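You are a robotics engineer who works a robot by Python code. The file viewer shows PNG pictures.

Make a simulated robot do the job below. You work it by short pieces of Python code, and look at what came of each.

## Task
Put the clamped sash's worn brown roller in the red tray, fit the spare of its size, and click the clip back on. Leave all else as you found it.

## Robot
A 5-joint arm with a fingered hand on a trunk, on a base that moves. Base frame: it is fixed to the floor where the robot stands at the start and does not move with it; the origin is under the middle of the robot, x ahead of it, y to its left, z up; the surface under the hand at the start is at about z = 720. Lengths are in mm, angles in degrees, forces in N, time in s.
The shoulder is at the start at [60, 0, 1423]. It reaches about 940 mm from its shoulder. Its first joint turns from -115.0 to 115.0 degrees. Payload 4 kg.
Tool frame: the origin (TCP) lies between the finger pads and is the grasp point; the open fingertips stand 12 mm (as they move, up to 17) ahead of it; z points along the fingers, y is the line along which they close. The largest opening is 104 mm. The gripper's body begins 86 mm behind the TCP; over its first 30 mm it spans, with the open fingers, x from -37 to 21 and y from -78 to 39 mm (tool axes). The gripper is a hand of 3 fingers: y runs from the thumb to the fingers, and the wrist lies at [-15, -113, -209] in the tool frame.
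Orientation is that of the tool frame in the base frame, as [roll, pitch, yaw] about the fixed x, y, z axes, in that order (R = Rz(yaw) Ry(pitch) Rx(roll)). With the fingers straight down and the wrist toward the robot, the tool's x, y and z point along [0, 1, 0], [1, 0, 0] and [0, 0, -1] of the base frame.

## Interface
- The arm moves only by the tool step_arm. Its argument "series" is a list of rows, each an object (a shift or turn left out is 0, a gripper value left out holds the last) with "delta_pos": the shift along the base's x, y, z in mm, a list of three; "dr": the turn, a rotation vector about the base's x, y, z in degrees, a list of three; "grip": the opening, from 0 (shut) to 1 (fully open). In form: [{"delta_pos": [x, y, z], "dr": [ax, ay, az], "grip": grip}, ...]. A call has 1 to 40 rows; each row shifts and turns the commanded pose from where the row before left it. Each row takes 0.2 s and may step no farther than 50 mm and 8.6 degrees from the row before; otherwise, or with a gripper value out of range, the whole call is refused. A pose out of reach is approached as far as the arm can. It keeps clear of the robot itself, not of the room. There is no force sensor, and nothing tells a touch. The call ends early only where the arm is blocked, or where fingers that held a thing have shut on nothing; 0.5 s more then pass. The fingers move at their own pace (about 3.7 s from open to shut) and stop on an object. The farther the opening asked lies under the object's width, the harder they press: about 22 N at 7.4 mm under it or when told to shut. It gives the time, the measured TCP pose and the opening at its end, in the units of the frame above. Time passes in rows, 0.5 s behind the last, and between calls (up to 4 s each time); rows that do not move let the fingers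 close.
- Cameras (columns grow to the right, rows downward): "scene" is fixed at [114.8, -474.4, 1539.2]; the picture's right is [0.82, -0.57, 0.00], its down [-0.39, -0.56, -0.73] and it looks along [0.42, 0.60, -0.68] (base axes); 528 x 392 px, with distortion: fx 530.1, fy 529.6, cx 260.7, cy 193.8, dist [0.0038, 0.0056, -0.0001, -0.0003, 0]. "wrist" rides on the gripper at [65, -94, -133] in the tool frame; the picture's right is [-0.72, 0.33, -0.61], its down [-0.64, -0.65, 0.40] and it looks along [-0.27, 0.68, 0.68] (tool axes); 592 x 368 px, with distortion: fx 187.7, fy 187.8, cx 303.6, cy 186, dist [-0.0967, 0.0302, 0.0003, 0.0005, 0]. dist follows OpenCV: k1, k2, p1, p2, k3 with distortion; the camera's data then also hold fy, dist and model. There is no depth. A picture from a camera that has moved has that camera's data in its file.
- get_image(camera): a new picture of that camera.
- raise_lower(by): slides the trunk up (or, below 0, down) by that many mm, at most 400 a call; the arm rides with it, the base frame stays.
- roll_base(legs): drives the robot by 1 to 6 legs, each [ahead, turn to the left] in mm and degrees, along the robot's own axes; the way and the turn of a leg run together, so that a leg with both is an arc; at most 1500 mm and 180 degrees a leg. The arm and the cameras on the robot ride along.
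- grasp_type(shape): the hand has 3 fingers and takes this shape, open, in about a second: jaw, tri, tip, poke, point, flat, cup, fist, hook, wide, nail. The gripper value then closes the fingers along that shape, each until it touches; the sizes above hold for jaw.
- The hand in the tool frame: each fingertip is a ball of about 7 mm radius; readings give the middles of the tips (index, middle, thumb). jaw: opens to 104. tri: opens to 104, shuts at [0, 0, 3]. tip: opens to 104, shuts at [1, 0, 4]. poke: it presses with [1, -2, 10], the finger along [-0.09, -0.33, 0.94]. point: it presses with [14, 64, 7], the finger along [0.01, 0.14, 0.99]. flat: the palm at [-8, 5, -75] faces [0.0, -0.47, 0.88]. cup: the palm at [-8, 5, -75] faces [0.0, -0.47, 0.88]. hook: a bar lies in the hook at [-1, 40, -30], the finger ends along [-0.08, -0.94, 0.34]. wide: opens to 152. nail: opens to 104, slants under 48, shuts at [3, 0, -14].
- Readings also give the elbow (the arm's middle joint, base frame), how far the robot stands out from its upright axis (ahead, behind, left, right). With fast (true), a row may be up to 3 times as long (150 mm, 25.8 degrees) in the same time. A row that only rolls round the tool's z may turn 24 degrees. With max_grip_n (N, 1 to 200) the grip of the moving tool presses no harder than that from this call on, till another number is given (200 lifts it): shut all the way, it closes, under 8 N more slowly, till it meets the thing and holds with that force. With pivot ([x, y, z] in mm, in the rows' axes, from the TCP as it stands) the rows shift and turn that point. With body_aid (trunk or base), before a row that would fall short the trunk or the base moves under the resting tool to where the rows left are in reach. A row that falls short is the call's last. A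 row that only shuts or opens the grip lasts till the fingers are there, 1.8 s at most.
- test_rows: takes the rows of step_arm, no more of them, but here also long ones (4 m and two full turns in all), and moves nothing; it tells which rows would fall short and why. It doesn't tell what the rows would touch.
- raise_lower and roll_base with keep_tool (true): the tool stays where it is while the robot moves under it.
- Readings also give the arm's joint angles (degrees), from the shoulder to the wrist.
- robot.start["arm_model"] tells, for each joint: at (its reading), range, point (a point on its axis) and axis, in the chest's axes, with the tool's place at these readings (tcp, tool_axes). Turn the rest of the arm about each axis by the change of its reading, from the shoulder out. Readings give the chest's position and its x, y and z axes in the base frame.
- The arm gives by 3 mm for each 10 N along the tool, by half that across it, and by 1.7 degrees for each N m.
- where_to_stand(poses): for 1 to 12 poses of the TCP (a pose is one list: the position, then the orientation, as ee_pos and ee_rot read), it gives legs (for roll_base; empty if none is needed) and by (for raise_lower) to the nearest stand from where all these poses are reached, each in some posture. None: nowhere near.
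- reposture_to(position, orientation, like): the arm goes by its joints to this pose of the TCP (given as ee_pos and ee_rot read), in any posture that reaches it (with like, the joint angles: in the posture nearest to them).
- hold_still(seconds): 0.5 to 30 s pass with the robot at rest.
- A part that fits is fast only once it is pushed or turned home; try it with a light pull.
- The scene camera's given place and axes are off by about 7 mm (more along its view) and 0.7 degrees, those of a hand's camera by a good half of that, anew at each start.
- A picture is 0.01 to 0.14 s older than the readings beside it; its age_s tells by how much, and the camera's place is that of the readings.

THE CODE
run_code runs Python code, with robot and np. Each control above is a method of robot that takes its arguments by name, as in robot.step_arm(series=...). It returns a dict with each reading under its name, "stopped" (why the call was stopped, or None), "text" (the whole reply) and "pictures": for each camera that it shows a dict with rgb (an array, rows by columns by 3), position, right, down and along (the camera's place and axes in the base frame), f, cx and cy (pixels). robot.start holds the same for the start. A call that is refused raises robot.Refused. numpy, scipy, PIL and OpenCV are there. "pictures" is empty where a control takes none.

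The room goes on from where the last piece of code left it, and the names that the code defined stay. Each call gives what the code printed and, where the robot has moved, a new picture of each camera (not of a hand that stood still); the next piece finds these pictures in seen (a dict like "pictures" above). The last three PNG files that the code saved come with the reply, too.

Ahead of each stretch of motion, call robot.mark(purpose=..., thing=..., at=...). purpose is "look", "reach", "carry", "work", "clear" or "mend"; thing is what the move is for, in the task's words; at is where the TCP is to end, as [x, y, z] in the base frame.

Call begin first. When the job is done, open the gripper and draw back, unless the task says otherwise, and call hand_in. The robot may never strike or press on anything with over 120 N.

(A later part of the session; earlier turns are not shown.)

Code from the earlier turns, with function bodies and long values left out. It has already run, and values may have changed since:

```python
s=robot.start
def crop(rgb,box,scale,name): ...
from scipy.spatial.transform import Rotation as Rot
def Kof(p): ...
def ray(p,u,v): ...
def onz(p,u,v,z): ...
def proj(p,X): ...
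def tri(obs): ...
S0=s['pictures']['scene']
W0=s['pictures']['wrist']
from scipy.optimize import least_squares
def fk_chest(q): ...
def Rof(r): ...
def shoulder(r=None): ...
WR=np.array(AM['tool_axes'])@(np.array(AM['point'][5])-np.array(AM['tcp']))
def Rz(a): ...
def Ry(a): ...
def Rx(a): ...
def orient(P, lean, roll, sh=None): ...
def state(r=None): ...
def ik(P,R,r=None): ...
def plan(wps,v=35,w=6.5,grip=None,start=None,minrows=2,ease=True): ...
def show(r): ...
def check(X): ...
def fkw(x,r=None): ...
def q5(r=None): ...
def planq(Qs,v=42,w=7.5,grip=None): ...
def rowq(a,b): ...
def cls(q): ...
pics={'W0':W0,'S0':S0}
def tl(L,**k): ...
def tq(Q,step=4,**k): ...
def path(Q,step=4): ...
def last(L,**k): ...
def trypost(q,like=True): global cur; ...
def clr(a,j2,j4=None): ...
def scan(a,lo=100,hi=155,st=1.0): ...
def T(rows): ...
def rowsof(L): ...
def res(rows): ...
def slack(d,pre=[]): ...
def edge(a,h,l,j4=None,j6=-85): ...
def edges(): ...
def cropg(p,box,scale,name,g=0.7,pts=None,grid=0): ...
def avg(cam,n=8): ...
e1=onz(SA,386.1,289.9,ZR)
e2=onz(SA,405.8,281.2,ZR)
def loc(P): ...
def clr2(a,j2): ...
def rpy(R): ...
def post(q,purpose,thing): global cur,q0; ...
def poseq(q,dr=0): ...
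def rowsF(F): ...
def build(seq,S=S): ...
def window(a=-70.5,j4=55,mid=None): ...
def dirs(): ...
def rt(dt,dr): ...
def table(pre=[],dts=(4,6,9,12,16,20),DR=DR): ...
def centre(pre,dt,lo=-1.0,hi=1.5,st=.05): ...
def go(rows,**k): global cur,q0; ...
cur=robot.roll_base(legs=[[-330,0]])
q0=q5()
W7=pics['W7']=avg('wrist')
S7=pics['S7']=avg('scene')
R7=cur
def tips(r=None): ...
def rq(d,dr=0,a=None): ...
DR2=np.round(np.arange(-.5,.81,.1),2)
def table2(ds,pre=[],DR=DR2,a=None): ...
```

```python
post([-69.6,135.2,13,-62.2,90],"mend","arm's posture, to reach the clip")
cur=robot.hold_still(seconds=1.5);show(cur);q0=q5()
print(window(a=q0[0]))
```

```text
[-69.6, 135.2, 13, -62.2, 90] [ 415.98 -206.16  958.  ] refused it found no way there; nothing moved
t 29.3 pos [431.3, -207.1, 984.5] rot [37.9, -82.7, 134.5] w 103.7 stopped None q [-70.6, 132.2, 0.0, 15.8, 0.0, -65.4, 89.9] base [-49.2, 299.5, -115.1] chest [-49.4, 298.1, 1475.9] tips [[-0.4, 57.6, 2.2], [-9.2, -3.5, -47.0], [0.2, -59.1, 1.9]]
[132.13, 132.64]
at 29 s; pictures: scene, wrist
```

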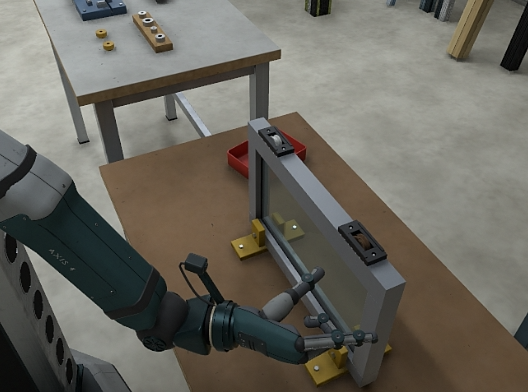

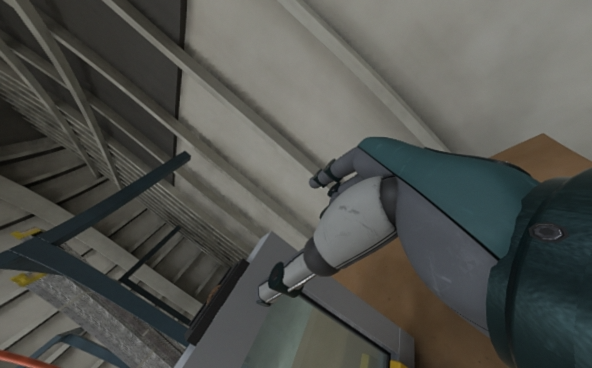

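```python
def build(seq,off=0,dj1=1.2):
    u,t=dirs();P0,R0=fkw(q0);sh=shoulder();w0=P0+R0@WR-sh;ax=np.cross(u,t);F=[(P0,R0)];D=np.linalg.norm(w0)
    for i,(s_,r_) in enumerate(seq):
        w=Rot.from_rotvec(ax*s_/D).apply(u)*(D+r_+off);Z=Rz(-dj1*min(1,(i+1)/2))
        F.append((sh+Z@(w-R0@WR),Z@R0))
    return rowsF(F)
def nominal(j2,j4s):
    D=lambda j: np.linalg.norm((lambda P,R:P+R@WR-shoulder())(*fkw([q0[0],j2,j,0,0])))
    return [(np.radians((q0[1]-j2)+(q0[2]-j)*.511)*698,D(j)-D(q0[2])) for j in j4s]
OFF=np.round(np.arange(-.3,.61,.05),2)
def prof(seq,OFF=OFF,**k):
    o=[res(build(seq,x,**k)) for x in OFF];return ['OK' if x=='OK' else x[0].split(',')[0] for x in o]
print(OFF)
for j2 in (132.2,132.35,132.5):
    sq=nominal(j2,np.arange(14.8,2.9,-1.));print(j2,prof(sq))
```

```text
[-0.3  -0.25 -0.2  -0.15 -0.1  -0.05 -0.    0.05  0.1   0.15  0.2   0.25
  0.3   0.35  0.4   0.45  0.5   0.55  0.6 ]
132.2 ['1', '1', '1', '1', '1', '1', '1', '1', '1', '1', '2', '6', '6', '6', '8', '5', '1', '1', '1']
132.35 ['1', '1', '1', '1', '1', '1', '1', '1', '2', '2', '6', '6', '6', '8', '8', '1', '1', '1', '1']
132.5 ['1', '1', '1', '1', '1', '1', '2', '2', '7', '7', '7', '6', '6', '5', '1', '1', '1', '1', '1']
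at 29 s; pictures: scene, wrist
```

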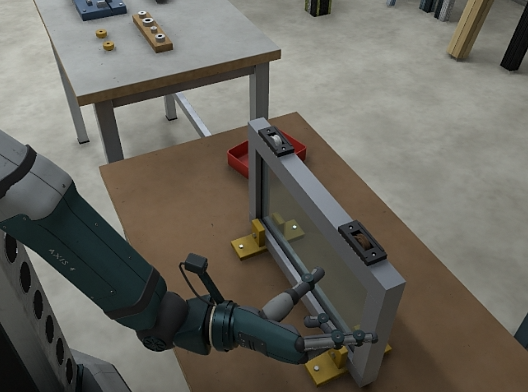

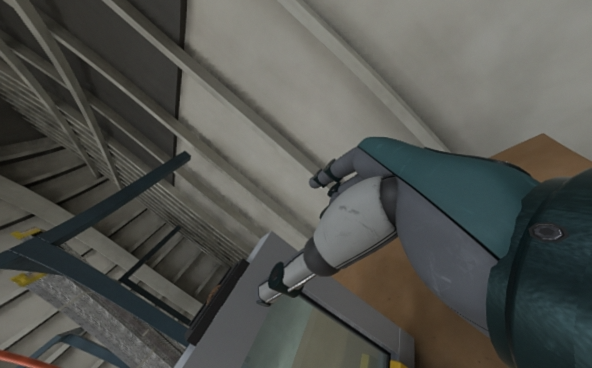

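```python
sq=nominal(132.35,np.arange(14.8,2.9,-1.))[:4]
robot.mark(purpose="reach",thing="clip of the worn brown roller",at=[434,-230,1000])
go(build(sq,.3))
cur=robot.hold_still(seconds=1.0);show(cur);q0=q5()
print(window(a=q0[0]));table(dts=(6,9,12,16,20),DR=np.round(np.arange(-1,1.01,.1),2))
```

```text
t 30.0 pos [431.6, -209.9, 984.3] rot [37.2, -82.7, 134.9] w 103.7 stopped None q [-70.3, 132.9, 0.0, 14.2, 0.0, -64.4, 89.9] base [-49.2, 299.5, -115.1] chest [-49.5, 298.2, 1475.9] tips [[-0.4, 57.6, 2.2], [-9.2, -3.5, -47.0], [0.2, -59.1, 1.9]]
["out of reach, approached as far as the arm can: row 1 (row 1: the arm would meet the robot's body; short by 4.0 mm and 0.0 degrees)"]
t 31.0 pos [431.8, -210.0, 984.7] rot [37.2, -82.7, 134.9] w 103.7 stopped None q [-70.3, 132.9, 0.0, 14.2, 0.0, -64.4, 89.9] base [-49.2, 299.5, -115.1] chest [-49.4, 298.1, 1475.9] tips [[-0.4, 57.6, 2.2], [-9.2, -3.5, -47.0], [0.2, -59.1, 1.9]]
None
     -1.00 -0.90 -0.80 -0.70 -0.60 -0.50 -0.40 -0.30 -0.20 -0.10 -0.00  0.10  0.20  0.30  0.40  0.50  0.60  0.70  0.80  0.90  1.00
   6   6.0   6.0   6.0   6.0   6.0   6.0   6.0   6.0   6.0   6.0   5.0   5.0   5.0    OK    OK   6.0   6.0   6.0   6.0   6.0   6.0
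   9   9.0   9.0   9.0   9.0   9.0   9.0   9.0   9.0   9.0   9.0   9.0   9.0   8.0   7.0    OK    OK   9.0   9.0   9.0   9.0   9.0
  12  12.0  12.0  12.0  12.0  12.0  12.0  12.0  12.0  12.0  12.0  12.0  12.0  12.0  11.0   9.0   5.0  11.0  11.0  12.0  12.0  12.0
  16  16.0  16.0  16.0  16.0  16.0  16.0  16.0  16.0  16.0  16.0  16.0  16.0  15.0  15.0  14.0  14.0   8.0  13.0   8.0   8.0  16.0
  20  20.0  20.0  20.0  20.0  20.0  20.0  20.0  20.0  20.0  20.0  20.0  20.0  20.0  19.0  19.0  18.0  18.0  13.0  10.0  10.0  19.0
at 31 s; pictures: scene, wrist
```

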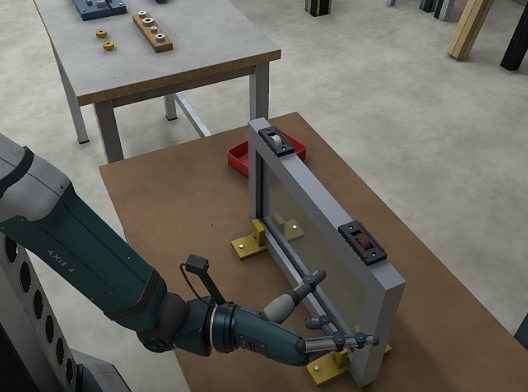

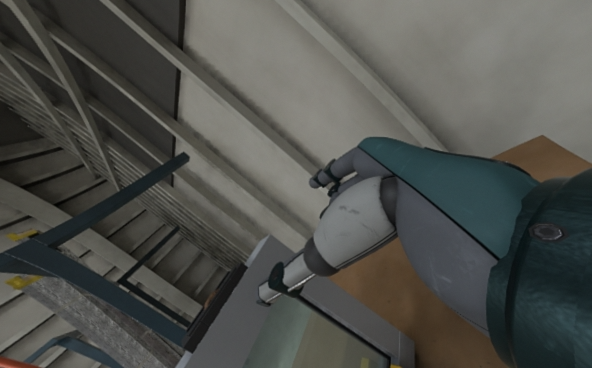

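```python
def okset(seq,s_,lo,hi,st=.025,**k):
    ds=np.arange(lo,hi,st);o=[res(build(seq+[(s_,d)],**k)) for d in ds]
    return ds,np.array([0 if x=='OK' else float(x[1]) for x in o])
def runs(ds,v):
    out=[];i=0
    while i<len(ds):
        if v[i]==0:
            j=i
            while j+1<len(ds) and v[j+1]==0: j+=1
            out.append((j-i+1,round(float(ds[i]),3),round(float(ds[j]),3)));i=j
        i+=1
    return out
seq=[];r_=0
for s_ in np.arange(7,90,7):
    ds,v=okset(seq,s_,r_-.6,r_+.8);R_=runs(ds,v);print(s_,R_,v.min())
    if not R_: break
    b=max(R_);r_=(b[1]+b[2])/2;seq.append((s_,r_))
```

```text
7 [(3, 0.35, 0.4), (3, 0.5, 0.55)] 0.0
14 [(10, 0.45, 0.675)] 0.0
21 [(21, 0.413, 0.913), (4, 1.238, 1.312)] 0.0
28 [(2, 0.063, 0.088), (13, 0.638, 0.938), (8, 1.188, 1.363)] 0.0
35 [(5, 0.513, 0.613), (2, 1.263, 1.288)] 0.0
42 [(5, 0.763, 0.863)] 0.0
49 [(3, 0.938, 0.988), (1, 1.088, 1.088), (4, 1.513, 1.588)] 0.0
56 [] 7.0
at 31 s; pictures: scene, wrist
```

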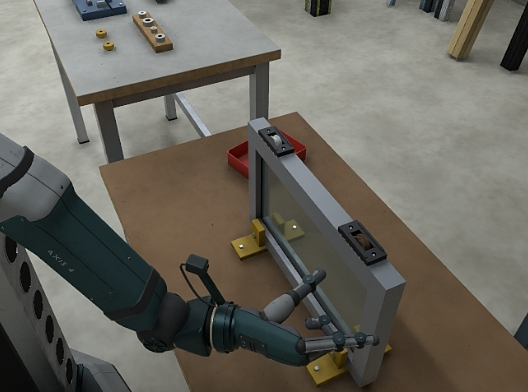

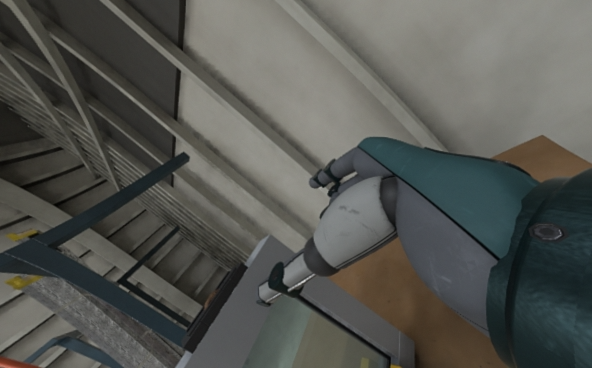

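```python
L=[q0+np.array([.06,.12,0,0,0])*i for i in range(17)]
robot.mark(purpose="mend",thing="arm's posture, to reach the clip",at=fkw(L[-1])[0].tolist())
go([rowq(a,b) for a,b in zip(L,L[1:])])
print(window(a=q0[0]));table(dts=(6,9,12,16,20),DR=np.round(np.arange(-1,1.01,.1),2))
```

```text
t 32.7 pos [426.4, -210.5, 982.0] rot [37.2, -82.7, 134.8] w 103.7 stopped stopped in row 7: the arm was blocked (arm near the robot's body); the commanded pose is now the measured one q [-70.2, 132.6, 0.0, 15.4, 0.0, -65.2, 90.0] base [-49.2, 299.5, -115.1] chest [-49.8, 298.1, 1475.5] tips [[-0.4, 57.6, 2.2], [-9.2, -3.5, -47.0], [0.2, -59.1, 1.9]]
[]
[132.59, 133.13]
     -1.00 -0.90 -0.80 -0.70 -0.60 -0.50 -0.40 -0.30 -0.20 -0.10 -0.00  0.10  0.20  0.30  0.40  0.50  0.60  0.70  0.80  0.90  1.00
   6   6.0   6.0   6.0   6.0   6.0   6.0   6.0   6.0   6.0   6.0   6.0   6.0   6.0   6.0    OK    OK    OK   3.0   4.0   5.0   5.0
   9   9.0   9.0   9.0   9.0   9.0   9.0   9.0   9.0   9.0   9.0   9.0   9.0   9.0   9.0    OK    OK    OK    OK    OK   6.0   7.0
  12  12.0  12.0  12.0  12.0  12.0  12.0  12.0  12.0  12.0  12.0  12.0  12.0  12.0  12.0  12.0  12.0    OK    OK    OK   6.0   8.0
  16  16.0  16.0  16.0  16.0  16.0  16.0  16.0  16.0  16.0  16.0  16.0  16.0  16.0  16.0  16.0  16.0  16.0    OK    OK   8.0   8.0
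  20  20.0  20.0  20.0  20.0  20.0  20.0  20.0  20.0  20.0  20.0  20.0  20.0  20.0  20.0  20.0  20.0  20.0  20.0  10.0  10.0  10.0
at 33 s; pictures: scene, wrist
```

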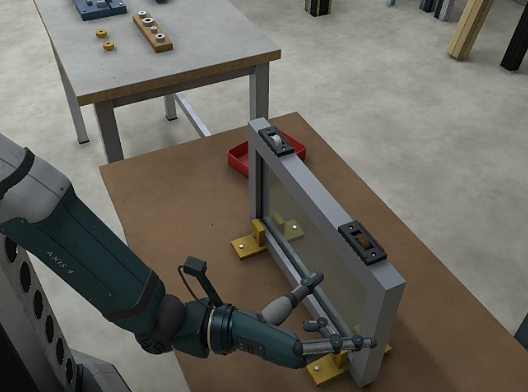

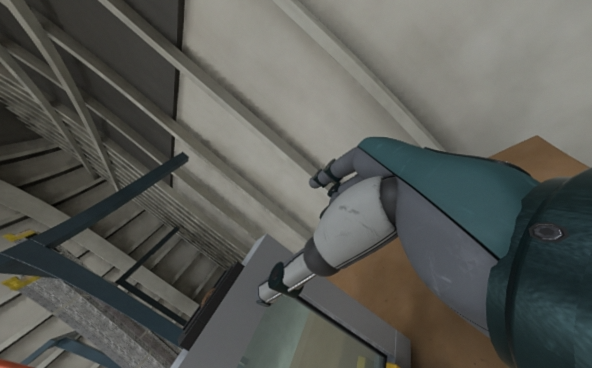

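```python
def brief(r): print('t',r['time'],r['ee_pos'],r['joint angles'],'wrist z %.1f'%(np.array(r['ee_pos'])+Rof(r)@WR)[2],'|',(r['stopped'] or '')[:45],[l[40:] for l in r['text'].split('\n') if 'out of reach' in l])
def step1(dt,dj1=0):
    global cur,q0
    ds,v=okset([],dt,-1.2,1.6,st=.05,dj1=dj1*2);R_=runs(ds,v);print('  runs',R_)
    if not R_: return False
    b=max(R_);cur=robot.step_arm(series=build([(dt,(b[1]+b[2])/2)],dj1=dj1*2));q0=q5();brief(cur);return True
robot.mark(purpose="reach",thing="clip of the worn brown roller",at=[445,-250,1015])
for dj in (.7,.6,0):
    if not step1(9,dj): break
```

```text
runs [(5, 0.45, 0.65), (4, 0.9, 1.05)]
t 33.3 [426.5, -210.3, 981.9] [-70.2, 132.8, 0.0, 14.9, 0.0, -64.9, 90.0] wrist z 937.5 | stopped in row 1: the arm was blocked (arm ne []
  runs [(5, 0.45, 0.65), (2, 0.9, 0.95)]
t 33.9 [426.6, -210.3, 981.6] [-70.2, 133.1, 0.0, 14.4, 0.0, -64.6, 89.9] wrist z 937.6 | stopped in row 1: the arm was blocked (arm ne []
  runs [(6, 0.3, 0.55), (1, 0.8, 0.8), (1, 1.3, 1.3), (2, 1.5, 1.55)]
t 34.5 [432.2, -214.6, 988.3] [-70.2, 132.8, 0.0, 13.6, 0.0, -63.6, 90.0] wrist z 943.8 |  []
at 34 s; pictures: scene, wrist
```

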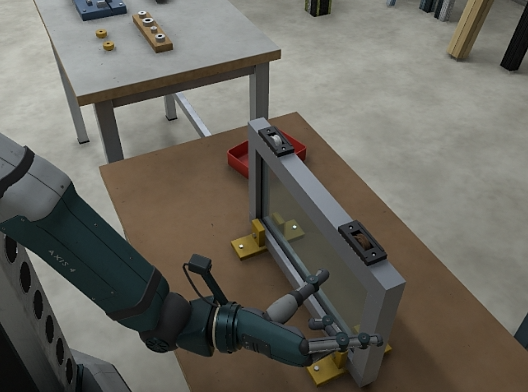

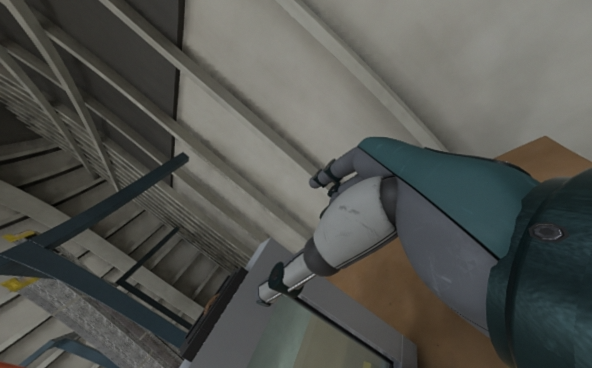

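```python
for dj in (0.4,0.4,0,0):
    if not step1(9,dj): break
print(window(a=q0[0]))
```

```text
runs [(1, -0.1, -0.1), (5, 0.05, 0.25), (1, 0.95, 0.95), (1, 1.05, 1.05), (1, 1.2, 1.2)]
t 35.0 [431.9, -214.5, 988.1] [-70.2, 132.8, 0.0, 13.7, 0.0, -63.6, 89.9] wrist z 943.6 | stopped in row 1: the arm was blocked (arm ne []
  runs [(5, 0.3, 0.5), (3, 1.2, 1.3)]
t 35.6 [432.7, -217.6, 988.0] [-70.1, 132.9, 0.0, 13.1, 0.0, -63.1, 90.0] wrist z 944.3 |  ["rm can: row 1 (row 1: the arm would meet the robot's body; short by 8.0 mm and 0.0 degrees)"]
  runs [(5, 0.35, 0.55), (1, 1.1, 1.1), (1, 1.35, 1.35), (1, 1.55, 1.55)]
t 36.3 [433.1, -217.0, 989.6] [-70.1, 132.8, 0.0, 13.2, 0.0, -63.2, 90.0] wrist z 945.1 |  ["rm can: row 1 (row 1: the arm would meet the robot's body; short by 8.0 mm and 0.0 degrees)"]
  runs [(8, 0.35, 0.7), (1, 1.15, 1.15), (4, 1.35, 1.5)]
t 36.9 [433.3, -217.1, 989.5] [-70.1, 132.8, 0.0, 13.1, 0.0, -63.1, 90.0] wrist z 945.1 | stopped in row 1: the arm was blocked (arm ne []
[132.55, 133.05]
at 37 s; pictures: scene, wrist
```

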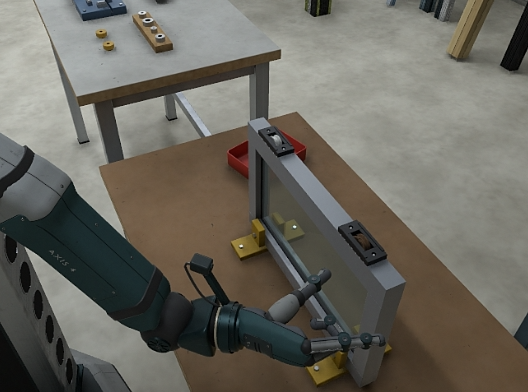

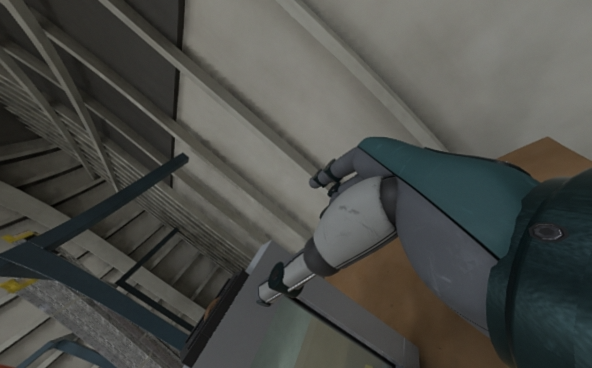

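```python
L=[q0+np.array([0,0,-.14,-.28,0])*i for i in range(15)]
robot.mark(purpose="reach",thing="clip of the worn brown roller",at=fkw(L[-1])[0].tolist())
cur=robot.step_arm(series=[rowq(a,b) for a,b in zip(L,L[1:])]);print(L[-1],fkw(L[-1])[0]);q0=q5();brief(cur)
print(window(a=q0[0]))
```

```text
[-70.1  132.8   11.14 -67.02  90.  ] [ 436.1  -218.82 1021.21]
t 39.9 [435.1, -219.4, 1013.5] [-70.1, 132.6, 0.0, 12.1, 0.0, -66.3, 90.1] wrist z 951.3 |  []
[132.59, 133.13]
at 40 s; pictures: scene, wrist
```

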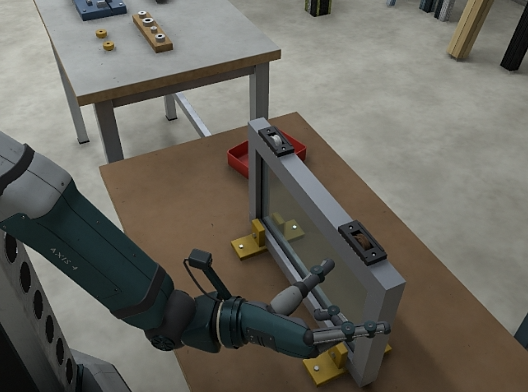

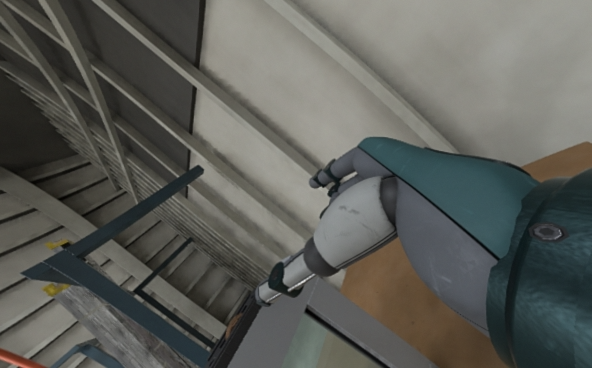

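```python
def tiny(d,n,dr=0,purpose="reach",thing="clip of the worn brown roller",**k):
    global cur,q0
    F=[poseq(q0+np.array(d,float)*i,dr*i) for i in range(n+1)]
    robot.mark(purpose=purpose,thing=thing,at=F[-1][0].tolist())
    print('aim',q0+np.array(d)*n,F[-1][0],'row %.1f mm'%np.linalg.norm(F[1][0]-F[0][0]))
    cur=robot.step_arm(series=rowsF(F),**k);q0=q5();brief(cur)
table(dts=(-18,-12,-6,6,12,18),DR=np.round(np.arange(-1,1.01,.1),2))
tiny([0,0,-.14,-.30,0],14)
table(dts=(-18,-12,-6,6,12,18),DR=np.round(np.arange(-1,1.01,.1),2))
```

```text
-1.00 -0.90 -0.80 -0.70 -0.60 -0.50 -0.40 -0.30 -0.20 -0.10 -0.00  0.10  0.20  0.30  0.40  0.50  0.60  0.70  0.80  0.90  1.00
 -18  13.0  13.0  13.0  13.0  13.0  13.0  13.0  13.0  13.0  13.0  12.0  12.0  12.0  12.0  12.0  12.0  12.0  12.0   5.0   3.0  11.0
 -12   9.0   8.0   8.0   7.0   7.0   7.0   7.0   7.0   7.0   7.0   7.0   7.0   7.0   6.0   6.0    OK   6.0   6.0   6.0   6.0    OK
  -6   3.0    OK    OK    OK    OK    OK    OK    OK    OK    OK    OK    OK    OK    OK    OK    OK    OK    OK    OK    OK    OK
   6   6.0   6.0   6.0   6.0   6.0   6.0   6.0   6.0   6.0   6.0   6.0   6.0   6.0   6.0   6.0   6.0    OK   6.0    OK    OK    OK
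  12  12.0  12.0  12.0    OK    OK  12.0  12.0  12.0  12.0  12.0  12.0  12.0  12.0    OK  12.0  12.0  12.0    OK  12.0  12.0  12.0
  18  18.0  18.0  18.0  18.0  18.0  18.0  18.0  18.0  18.0  18.0  18.0  18.0  18.0  18.0  18.0  18.0  18.0    OK    OK  18.0   7.0
aim [-70.1  132.6   10.14 -70.5   90.1 ] [ 436.14 -218.89 1045.31] row 2.3 mm
t 40.7 [435.5, -218.7, 1013.8] [-70.1, 132.5, 0.0, 12.3, 0.0, -66.3, 90.1] wrist z 952.1 | stopped in row 2: the arm was blocked (arm ne []
     -1.00 -0.90 -0.80 -0.70 -0.60 -0.50 -0.40 -0.30 -0.20 -0.10 -0.00  0.10  0.20  0.30  0.40  0.50  0.60  0.70  0.80  0.90  1.00
 -18  15.0  15.0  15.0  15.0  13.0  13.0  13.0  13.0  13.0  13.0  13.0  13.0  13.0  12.0  12.0  12.0  12.0  12.0   3.0   5.0  11.0
 -12   9.0   9.0   9.0   9.0   9.0   9.0   9.0   7.0   8.0   7.0   7.0   7.0   7.0   7.0   6.0    OK   6.0   6.0   6.0   5.0    OK
  -6   4.0   3.0   3.0   3.0   3.0    OK    OK    OK    OK    OK    OK    OK    OK    OK    OK    OK    OK    OK    OK    OK    OK
   6   3.0   5.0   5.0   5.0   5.0   6.0   6.0   6.0   6.0   6.0   6.0   6.0   6.0   6.0   6.0    OK   6.0    OK    OK    OK    OK
  12  12.0  12.0  12.0  12.0  12.0  12.0  12.0  12.0  12.0  12.0  12.0  12.0    OK    OK  12.0  12.0    OK  12.0  12.0    OK  12.0
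  18  18.0  18.0  18.0  18.0  18.0  18.0  18.0  18.0  18.0  18.0  18.0  18.0  18.0  18.0  18.0  18.0    OK    OK  18.0  18.0   7.0
at 41 s; pictures: scene, wrist
```

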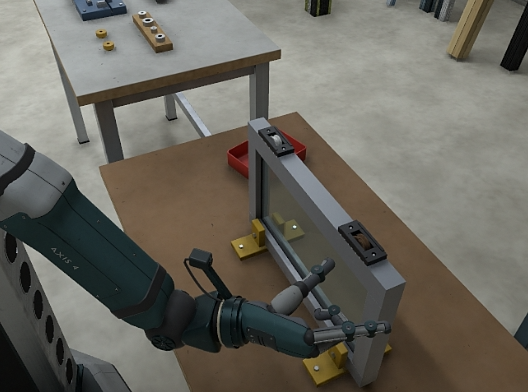

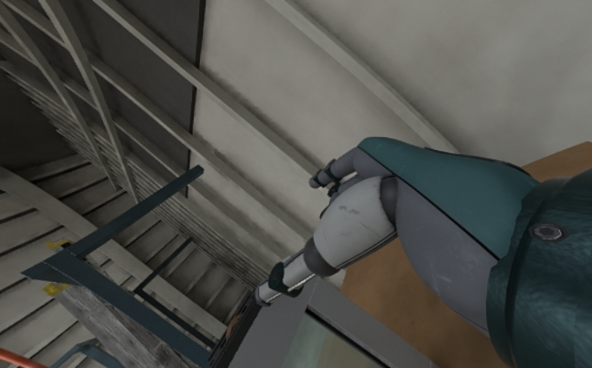

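```python
tiny([0,0.01,-.12,-.38,0],14)
table(dts=(-12,-6,6,12,18),DR=np.round(np.arange(-1,1.01,.1),2))
```

```text
aim [-70.1  132.64  10.62 -71.62  90.1 ] [ 433.8  -216.44 1045.24] row 2.4 mm
t 42.0 [435.5, -217.6, 1019.0] [-70.2, 132.8, 0.0, 11.3, 0.0, -66.8, 90.2] wrist z 952.8 | stopped in row 5: the arm was blocked (arm ne []
     -1.00 -0.90 -0.80 -0.70 -0.60 -0.50 -0.40 -0.30 -0.20 -0.10 -0.00  0.10  0.20  0.30  0.40  0.50  0.60  0.70  0.80  0.90  1.00
 -12  12.0  12.0  12.0  12.0  12.0  12.0  12.0  12.0  11.0  10.0  10.0   9.0   9.0   4.0   4.0    OK    OK   9.0   9.0    OK  10.0
  -6   6.0   6.0   6.0   6.0   6.0   5.0   5.0   5.0   5.0   4.0   4.0    OK    OK    OK    OK   4.0   4.0   5.0   5.0   5.0   6.0
   6   6.0   5.0   5.0   5.0   5.0   5.0   5.0   4.0    OK    OK    OK   3.0   5.0   5.0   5.0   5.0    OK    OK    OK   6.0   6.0
  12  11.0  11.0  11.0  11.0   9.0   8.0    OK    OK   3.0   6.0   9.0   9.0    OK  11.0  11.0  12.0  12.0    OK  12.0  12.0  12.0
  18  16.0  16.0  14.0   9.0   9.0   9.0    OK  10.0  11.0  14.0  15.0  16.0  16.0  17.0  17.0  17.0  17.0  17.0  17.0  17.0  17.0
at 42 s; pictures: scene, wrist
```

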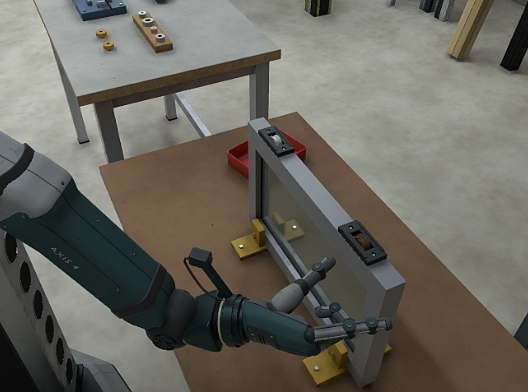

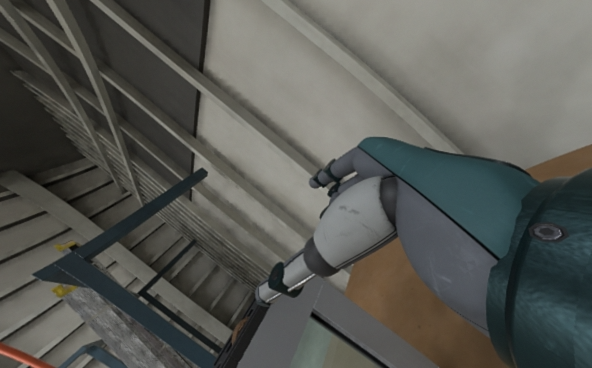

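```python
def corridor(n,dt=7,slope=-.03,**k):
    seq=[];r_=0
    for i in range(1,n+1):
        c=r_+slope*dt
        ds,v=okset(seq,dt*i,c-.45,c+.45,st=.04,**k);R_=runs(ds,v)
        if not R_: break
        b=max(R_,key=lambda x:x[0]-5*abs((x[1]+x[2])/2-c));r2=(b[1]+b[2])/2
        if i>1: slope=.5*slope+.5*(r2-r_)/dt
        r_=r2;seq.append((dt*i,r_));print('  ',dt*i,R_)
    return seq
seq=corridor(6,dj1=0)
robot.mark(purpose="reach",thing="clip of the worn brown roller",at=[455,-240,1045])
cur=robot.step_arm(series=build(seq,dj1=0));q0=q5();brief(cur)
table(dts=(-12,-6,6,12,18),DR=np.round(np.arange(-1.5,.51,.1),2))
```

```text
7 [(9, -0.22, 0.1)]
   14 [(8, -0.28, 0.0)]
   21 [(10, -0.495, -0.135)]
   28 [(10, -0.805, -0.445)]
   35 [(7, -1.31, -1.07)]
   42 [(10, -1.92, -1.56), (1, -1.36, -1.36)]
t 42.5 [436.8, -219.2, 1019.5] [-70.2, 132.6, 0.0, 11.4, 0.0, -66.7, 90.2] wrist z 953.3 |  ["rm can: row 1 (row 1: the arm would meet the robot's body; short by 5.0 mm and 0.0 degrees)"]
     -1.50 -1.40 -1.30 -1.20 -1.10 -1.00 -0.90 -0.80 -0.70 -0.60 -0.50 -0.40 -0.30 -0.20 -0.10  0.00  0.10  0.20  0.30  0.40  0.50
 -12  12.0  12.0  12.0  12.0  12.0  12.0  12.0  11.0  11.0  11.0  11.0  11.0  11.0   9.0   9.0   9.0   8.0   6.0   5.0    OK    OK
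  -6   6.0   6.0   6.0   6.0   5.0   5.0   5.0   5.0   5.0   5.0   5.0   5.0   5.0   5.0   4.0   3.0    OK    OK    OK   5.0   6.0
   6   5.0   5.0   5.0   5.0   5.0   5.0   5.0   5.0   4.0   4.0   4.0   3.0    OK    OK    OK   5.0   6.0   6.0   6.0   6.0   6.0
  12  11.0  11.0  11.0  11.0  11.0   9.0   9.0   9.0   8.0   3.0    OK    OK    OK   9.0  12.0  12.0  12.0    OK  12.0  12.0  12.0
  18  16.0  15.0  15.0  14.0  14.0  12.0   9.0   9.0   9.0   9.0    OK  12.0  17.0  17.0  18.0  18.0  18.0  18.0  18.0  18.0   9.0
at 43 s; pictures: scene, wrist
```

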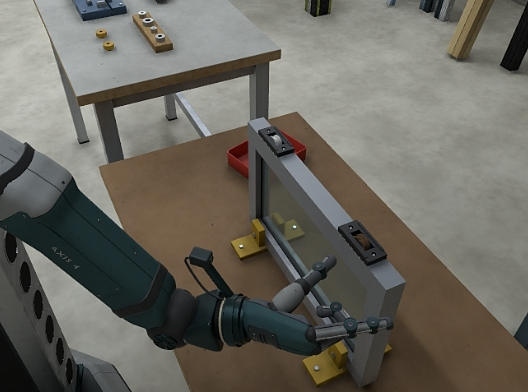

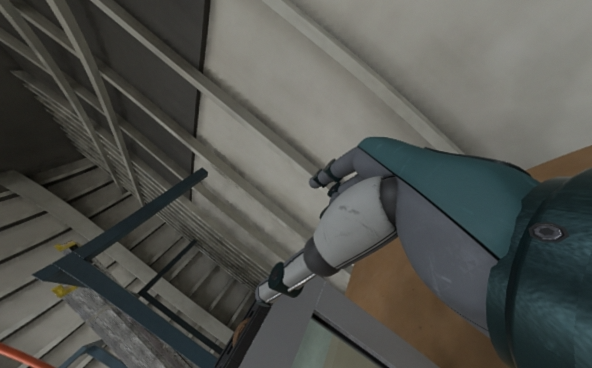

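```python
def tiny(d,n,dr=0,dith=.03,purpose="reach",thing="clip of the worn brown roller",**k):
    global cur,q0
    F=[poseq(q0+np.array(d,float)*i,dr*i-dith*(i%2)) for i in range(n+1)]
    robot.mark(purpose=purpose,thing=thing,at=F[-1][0].tolist())
    print('aim',q0+np.array(d)*n,F[-1][0],'row %.1f mm'%np.linalg.norm(F[1][0]-F[0][0]))
    cur=robot.step_arm(series=rowsF(F),**k);q0=q5();brief(cur)
tiny([0,0,-.36,.36,0],12,dr=-.05)
table(dts=(-12,-6,6,12,18),DR=np.round(np.arange(-1.5,1.01,.1),2))
```

```text
aim [-70.2  132.6    7.08 -62.38  90.2 ] [ 451.04 -232.05 1039.46] row 2.2 mm
t 45.0 [437.6, -220.2, 1022.2] [-70.1, 132.8, 0.0, 10.6, 0.0, -66.2, 90.2] wrist z 954.8 |  []
     -1.50 -1.40 -1.30 -1.20 -1.10 -1.00 -0.90 -0.80 -0.70 -0.60 -0.50 -0.40 -0.30 -0.20 -0.10  0.00  0.10  0.20  0.30  0.40  0.50  0.60  0.70  0.80  0.90  1.00
 -12  12.0  12.0  12.0  12.0  12.0  12.0  12.0  12.0  12.0  12.0  12.0  12.0  12.0  12.0  12.0  12.0  12.0  12.0  12.0    OK    OK    OK    OK   9.0   9.0   9.0
  -6   6.0   6.0   6.0   6.0   6.0   6.0   6.0   6.0   6.0   6.0   6.0   6.0   6.0   6.0   6.0   6.0   6.0   6.0    OK    OK   4.0   4.0   4.0   5.0   5.0   5.0
   6   6.0   6.0   6.0   6.0   6.0   6.0   6.0   6.0   6.0   6.0   6.0   6.0   6.0    OK    OK    OK    OK   4.0   4.0   5.0   5.0   5.0    OK    OK   5.0   5.0
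  12  12.0  12.0  12.0  12.0  12.0  12.0  12.0  12.0  12.0  12.0  12.0  12.0    OK    OK   3.0   5.0   8.0   9.0   9.0  11.0  11.0  11.0  11.0    OK  11.0  11.0
  18  18.0  18.0  18.0  18.0  18.0  18.0  18.0  18.0  18.0  18.0  18.0    OK   6.0    OK   9.0  11.0  14.0  15.0  15.0  15.0  16.0  16.0  16.0  16.0  17.0  17.0
at 45 s; pictures: scene, wrist
```

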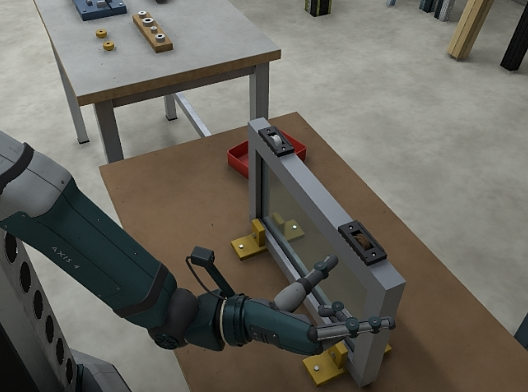

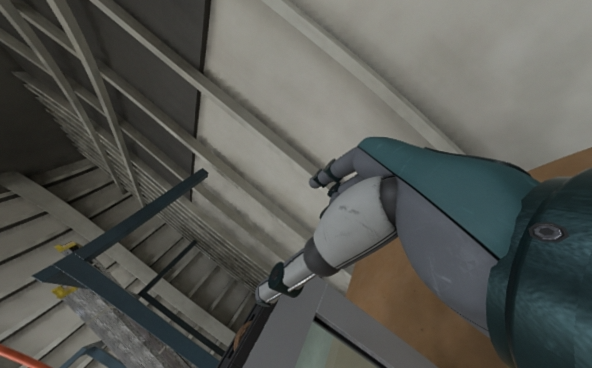

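```python
robot.mark(purpose="reach",thing="clip of the worn brown roller",at=[438,-220,997])
cur=robot.raise_lower(by=-25);q0=q5();brief(cur);print(cur['trunk travel left (down, up)'])
print(window(a=q0[0],mid=132.75))
```

```text
t 46.0 [438.4, -220.3, 996.6] [-70.2, 133.0, 0.0, 10.2, 0.0, -65.9, 90.2] wrist z 929.6 |  []
[-964.0, 26.0]
[132.43, 132.97]
at 46 s; pictures: scene, wrist
```

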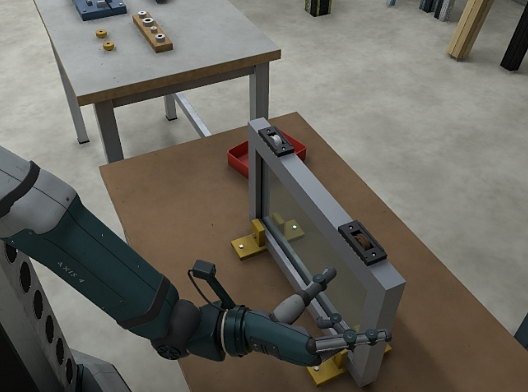

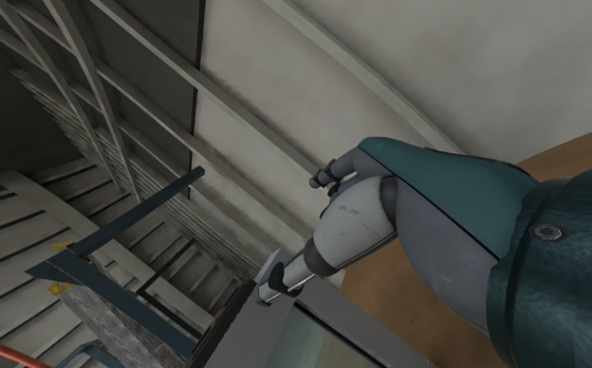

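```python
def joint(goal,step=6,purpose="reach",thing="clip of the worn brown roller",j2=132.72):
    global cur,q0
    goal=np.array(goal,float);goal[1]=j2
    n=max(1,int(np.ceil(max(np.linalg.norm(fkw(goal)[0]-fkw(q0)[0]),abs(goal[2]-q0[2])*6.2)/step)))
    L=np.linspace(q0,goal,n+1);L[2:,1]=j2
    if n>1: L[1,1]=(q0[1]+j2)/2
    robot.mark(purpose=purpose,thing=thing,at=fkw(goal)[0].tolist())
    cur=robot.step_arm(series=rowsF([fkw(x) for x in L]));q0=q5();brief(cur)
joint([-70.0,0,3.2,-58.9,90.2])
```

```text
t 48.2 [458.6, -244.7, 1030.5] [-70.0, 132.9, 0.0, 3.1, 0.0, -59.1, 90.3] wrist z 962.6 |  []
at 48 s; pictures: scene, wrist
```

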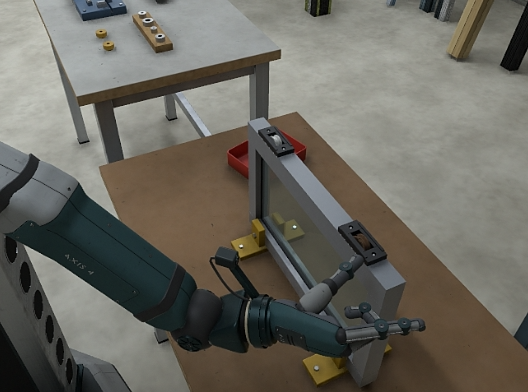

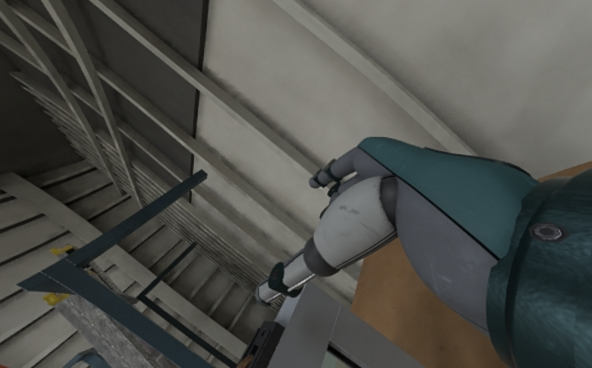

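```python
W8=pics['W8']=avg('wrist');S8=pics['S8']=avg('scene');R8=cur
print(robot.get_image(camera='wrist').keys())
print(W8['position'],np.array(cur['ee_pos'])+Rof(cur)@[65,-94,-133],W7['position'],np.array(R7['ee_pos'])+Rof(R7)@[65,-94,-133])
cropg(W8,(225,265,335,368),10,'b.png',.5,grid=10)
cropg(S8,(320,240,440,345),10,'a.png',.5,pts=[[t] for t in tips()],grid=10)
```

```text
dict_keys(['stopped', 'text', 'taken', 'pictures'])
[ 332.8 -124.9 1055.7] [ 332.59 -125.71 1057.2 ] [ 309.4  -88.7 1029.5] [ 308.34  -89.19 1027.8 ]
at 48 s; pictures: b.png, a.png
```

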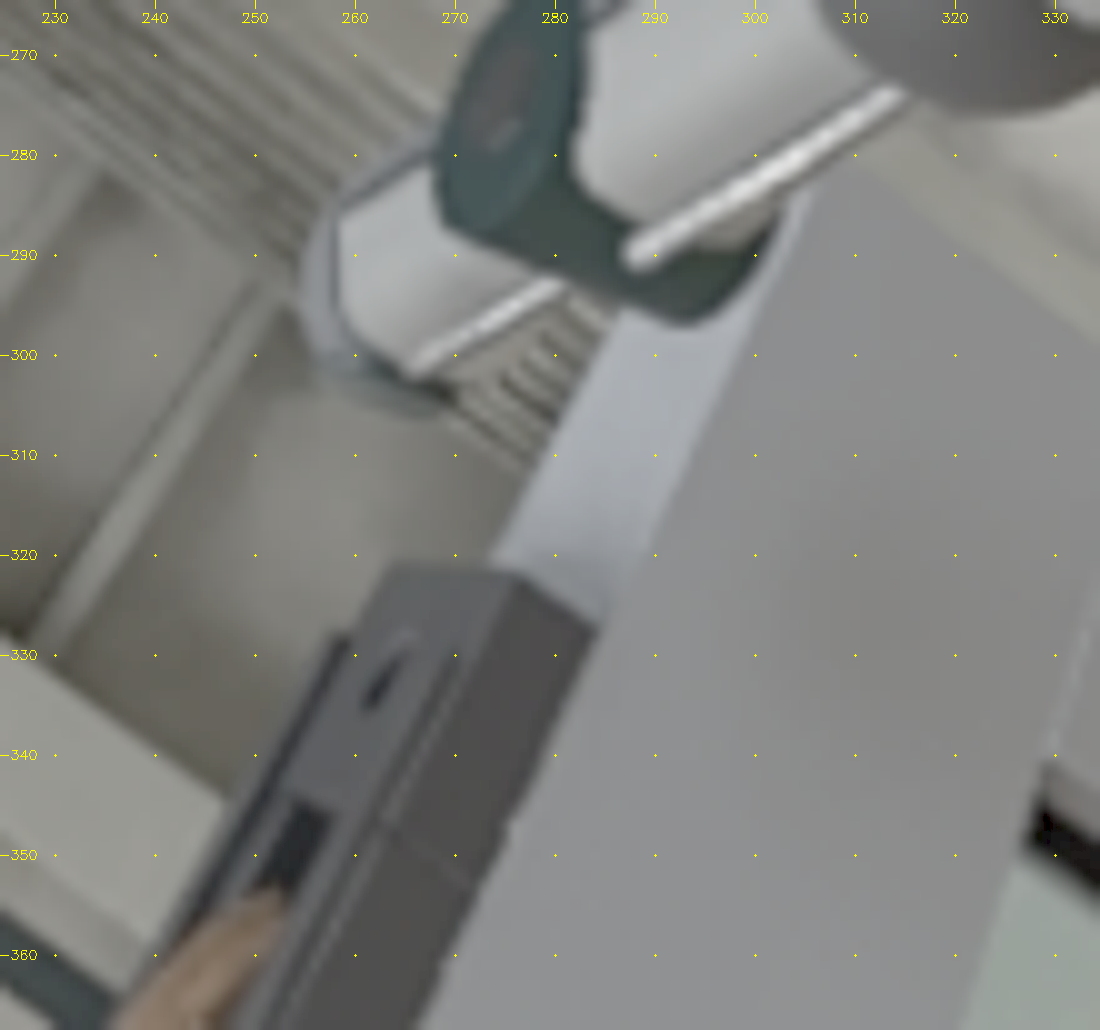

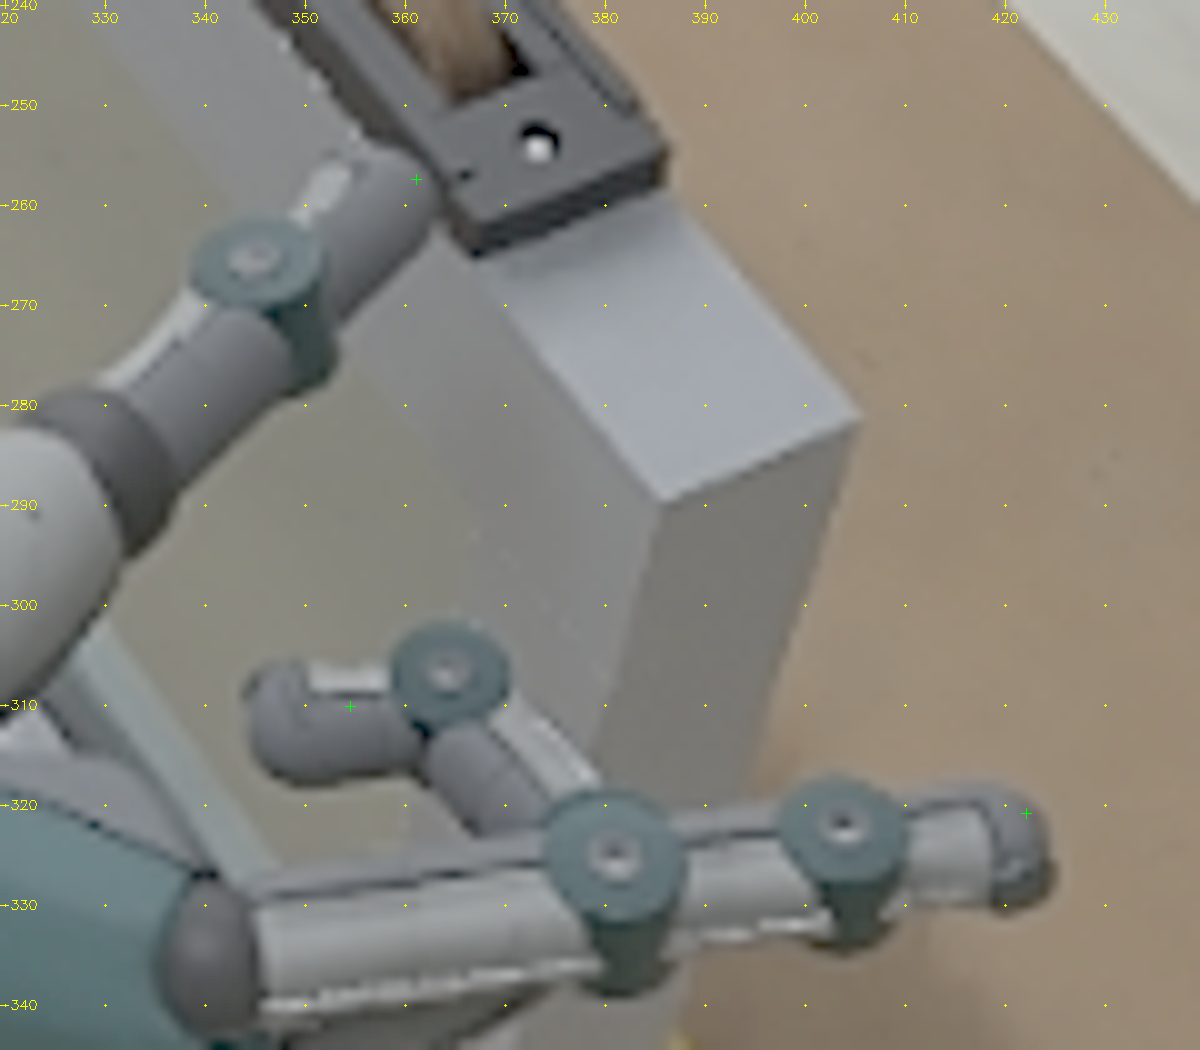

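```python
def camR(p): return np.array([p['right'],p['down'],p['along']]).T
Ms=[Rof(r).T@camR(p) for r,p in ((s,W0),(R7,W7),(R8,W8))];M0=Rot.from_matrix(Ms).mean().as_matrix()
print([np.round(Rof(r).T@(p['position']-r['ee_pos']),1) for r,p in ((s,W0),(R7,W7),(R8,W8))],[np.degrees(Rot.from_matrix(m@M0.T).magnitude()).round(2) for m in Ms])
def rv(v): return Rot.from_rotvec(np.radians(v)).as_matrix()
def mk(p,pos,R):
    q=dict(p);q['position']=pos;q['right'],q['down'],q['along']=R.T;return q
RS0=Rot.from_matrix(camR(S0)).as_matrix()
def scam(x,p=S0): return mk(p,S0['position']+x[0:3],rv(x[3:6])@RS0)
def hand(r,n=np.zeros(6)): return np.array(r['ee_pos'])+n[:3],rv(n[3:])@Rof(r)
def wcam(x,r,p=W0,n=np.zeros(6)):
    P,R=hand(r,n);return mk(p,P+R@(np.array([65,-94,-133])+x[6:9]),R@rv(x[9:12])@M0)
def sash(x,l): return x[12:15]+Rz(x[15])@np.array(l,float)
def feats(x):
    w,L,cw,s0,s1,h,hb=x[16:23]
    return dict(e1=(-w,0,0),e2=(w,0,0),f1=(-w,L,0),f2=(w,L,0),A=(-cw,s1,h),B=(cw,s1,h),C=(cw,s0,h),D=(-cw,s0,h),Ab=(-cw,s1,hb),Cb=(cw,s0,hb),Db=(-cw,s0,hb),foot=(-w,0,x[23]))
sobs=dict(e1=(386.1,289.9),e2=(405.8,281.2),f1=(247.6,121.6),f2=(263.2,116.4),A=(337.8,226.6),B=(356,219.3),C=(386.6,254.3),D=(367,262.2),Ab=(337.7,230.4),Cb=(385.8,257.9),Db=(366.3,265.7),foot=(361,387))
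views=[dict(r=R7,w=dict(e1=(272,230),e2=(261.5,237),D=(243.5,257.5),Db=(250,262),A=(188,339),Ab=(196,344),B=(184,333)),st=[(371.2,336.2),(309.3,320.7),(318,272)],wt=[(314.3,181.8),None,(265.5,290.5)],sig=1.2),
       dict(r=R8,w=dict(D=(276.5,322),Db=(284.5,327.3),C=(263.7,321)),st=[(418.7,324.3),(350.7,312),(357,260.3)],wt=[None]*3,sig=.7)]
x0=np.r_[np.zeros(12),504,-227,988,-8.5,15.7,418,15.7,44,117,7.5,.3,-258, 356,554,720]
def resid(x):
    out=[x[0:3]/5,x[3:6]/.5,x[6:9]/3,x[9:12]/.35];S=scam(x);Fe=feats(x)
    for k,uv in sobs.items(): out.append((proj(S,sash(x,Fe[k]))[0]-uv)/.3)
    out.append((proj(S,x[24:27])[0]-(99.5,166.5))/.5);out.append((proj(wcam(x,s),x[24:27])[0]-(153.7,149.3))/.8);out.append([(x[26]-720)/4])
    for i,v in enumerate(views):
        n=x[27+6*i:33+6*i];out+= [n[:3]/v['sig'],n[3:]/.15];P,R=hand(v['r'],n);Wc=wcam(x,v['r'],n=n)
        for k,uv in v['w'].items(): out.append((proj(Wc,sash(x,Fe[k]))[0]-uv)/.5)
        for j,t in enumerate(v['r']['fingertips']):
            X=P+R@np.array(t)
            if v['st'][j]: out.append((proj(S,X)[0]-v['st'][j])/(.5 if j!=1 else 1.))
            if v['wt'][j]: out.append((proj(Wc,X)[0]-v['wt'][j])/(.6 if j==0 else 1.2))
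    return np.concatenate(out)
def BA():
    global X_
    o=least_squares(resid,np.r_[x0,np.zeros(6*len(views))]);X_=o.x;sd=np.sqrt(np.diag(np.linalg.inv(o.jac.T@o.jac)))
    print('cost',round(2*o.cost,1),len(o.fun)-len(o.x));print('scene',X_[:6],'wrist',X_[6:12]);print('sash',X_[12:16],sd[12:16],'dims',X_[16:24],'table',X_[24:27]);print(X_[27:].reshape(-1,6))
BA()
print('roller',sash(X_,(0,(X_[19]+X_[20])/2,0)))
```

```text
[array([  64.7,  -93.7, -132.4]), array([  66.6,  -94.5, -131.8]), array([  63.6,  -95. , -133.2])] [np.float64(0.08), np.float64(0.04), np.float64(0.07)]
cost 39.0 50
scene [ 6.81  1.42  0.49  0.1   0.13 -0.25] wrist [-3.6   3.22  5.64 -0.35 -0.14  0.07]
sash [ 504.14 -227.79  988.86   -8.84] [0.85 0.73 0.93 0.23] dims [  15.65  416.01   15.61   43.43  116.15    8.3     0.56 -255.02] table [366.17 557.05 719.54]
[[-0.5  -1.19  0.37 -0.    0.05 -0.06]
 [ 0.1   0.34 -0.17  0.02  0.01  0.02]]
roller [ 516.4  -148.94  988.86]
at 48 s; pictures: none, as the robot has not moved
```

```python
J2N=132.75
def mid(r=None):
    t=np.array((r or cur)['fingertips']);return (t[0]+t[2])/2
def L_(P): return Rz(-X_[15])@(np.array(P)-X_[12:15])
def W_(l): return sash(X_,l)
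def rep(r=None):
    r=r or cur;R=Rof(r);T=tips(r)
    print('   mid',L_((T[0]+T[2])/2),'index',L_(T[0]),'thumb',L_(T[2]),'psi %.1f ytilt %.1f yaw %.1f'%(np.degrees(np.arcsin(R[2,2])),np.degrees(np.arcsin(R[2,1])),np.degrees(np.arctan2(R[1,2],R[0,2]))-X_[15]),'w',r['gripper_width'],'trunk',r['trunk travel left (down, up)'][1],'base',r['robot x, y, heading'])
def solve(delta,pt,ytilt=0,qs=None):
    # joint angles that shift tool point pt by delta, shoulder joint held, pinch line level
    P,R=fkw(q0);tgt=P+R@pt+delta;e=Rof(cur)[2,1]-R[2,1]
    def f(x):
        P,R=fkw([x[0],J2N,x[1],x[2],x[3]]);return np.r_[P+R@pt-tgt,200*(R[2,1]+e-np.sin(np.radians(ytilt)))]
    o=least_squares(f,(q0 if qs is None else qs)[[0,2,3,4]]);return np.array([o.x[0],J2N,*o.x[1:]])
def runq(Q,step=6,grip=None,purpose="reach",thing="",**k):
    global cur,q0
    L=[q0]
    for g in Q:
        g=np.array(g,float);a=L[-1]
        assert 2.15<g[2]<11 and -71.6<g[0]<-68.1,g
        n=max(1,int(np.ceil(max(np.linalg.norm(fkw(g)[0]-fkw(a)[0]),abs(g[2]-a[2])*6.2)/step)));M=np.linspace(a,g,n+1)[1:]
        if len(L)==1 and n>2: M[1:,1]=g[1];M[0,1]=(a[1]+g[1])/2
        L+=list(M)
    rows=rowsF([fkw(x) for x in L])
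    if grip is not None:
        for r in rows: r['grip']=grip
    robot.mark(purpose=purpose,thing=thing,at=fkw(L[-1])[0].tolist())
    cur=robot.step_arm(series=rows,**k);q0=q5();brief(cur);rep()
def trunk(by):
    global cur,q0
    goal=cur['trunk travel left (down, up)'][1]-by
    for i in range(3):
        d=cur['trunk travel left (down, up)'][1]-goal
        if abs(d)<1.5: break
        cur=robot.raise_lower(by=float(d));q0=q5();brief(cur)
    rep()
def drive(legs,settle=1.0):
    global cur,q0
    cur=robot.roll_base(legs=[[float(a),float(b)] for a,b in legs]);brief(cur)
    if settle: cur=robot.hold_still(seconds=settle)
    q0=q5();rep()
CL="clip of the worn brown roller"
robot.mark(purpose="reach",thing=CL,at=[513,-148,1022])
trunk(25)
runq([[-69.9,J2N,3.1,83.5-J2N-3.1,95.0]],grip=.88,thing=CL)
print(cur['fingertips'])
```

```text
t 49.1 [459.0, -245.5, 1054.7] [-70.0, 132.7, 0.0, 3.7, 0.0, -59.4, 90.3] wrist z 986.8 |  []
   mid [-39.85 -23.66  66.03] index [-39.6  -81.54  73.36] thumb [-40.09  34.23  58.69] psi 10.6 ytilt 7.5 yaw 1.4 w 103.7 trunk 1.0 base [-49.2, 299.5, -115.1]
t 50.0 [459.0, -244.5, 1049.7] [-70.0, 133.1, 0.0, 2.8, 0.0, -57.6, 91.2] wrist z 987.1 | stopped in row 3: the arm was blocked (arm ne []
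   mid [-38.67 -23.51  61.65] index [-37.92 -76.16  67.23] thumb [-39.42  29.14  56.07] psi 9.9 ytilt 5.9 yaw 1.2 w 90.3 trunk 1.0 base [-49.2, 299.5, -115.1]
[[0.2, 53.1, 4.1], [-9.2, -3.5, -47.0], [0.2, -52.8, 2.8]]
at 50 s; pictures: scene, wrist
```

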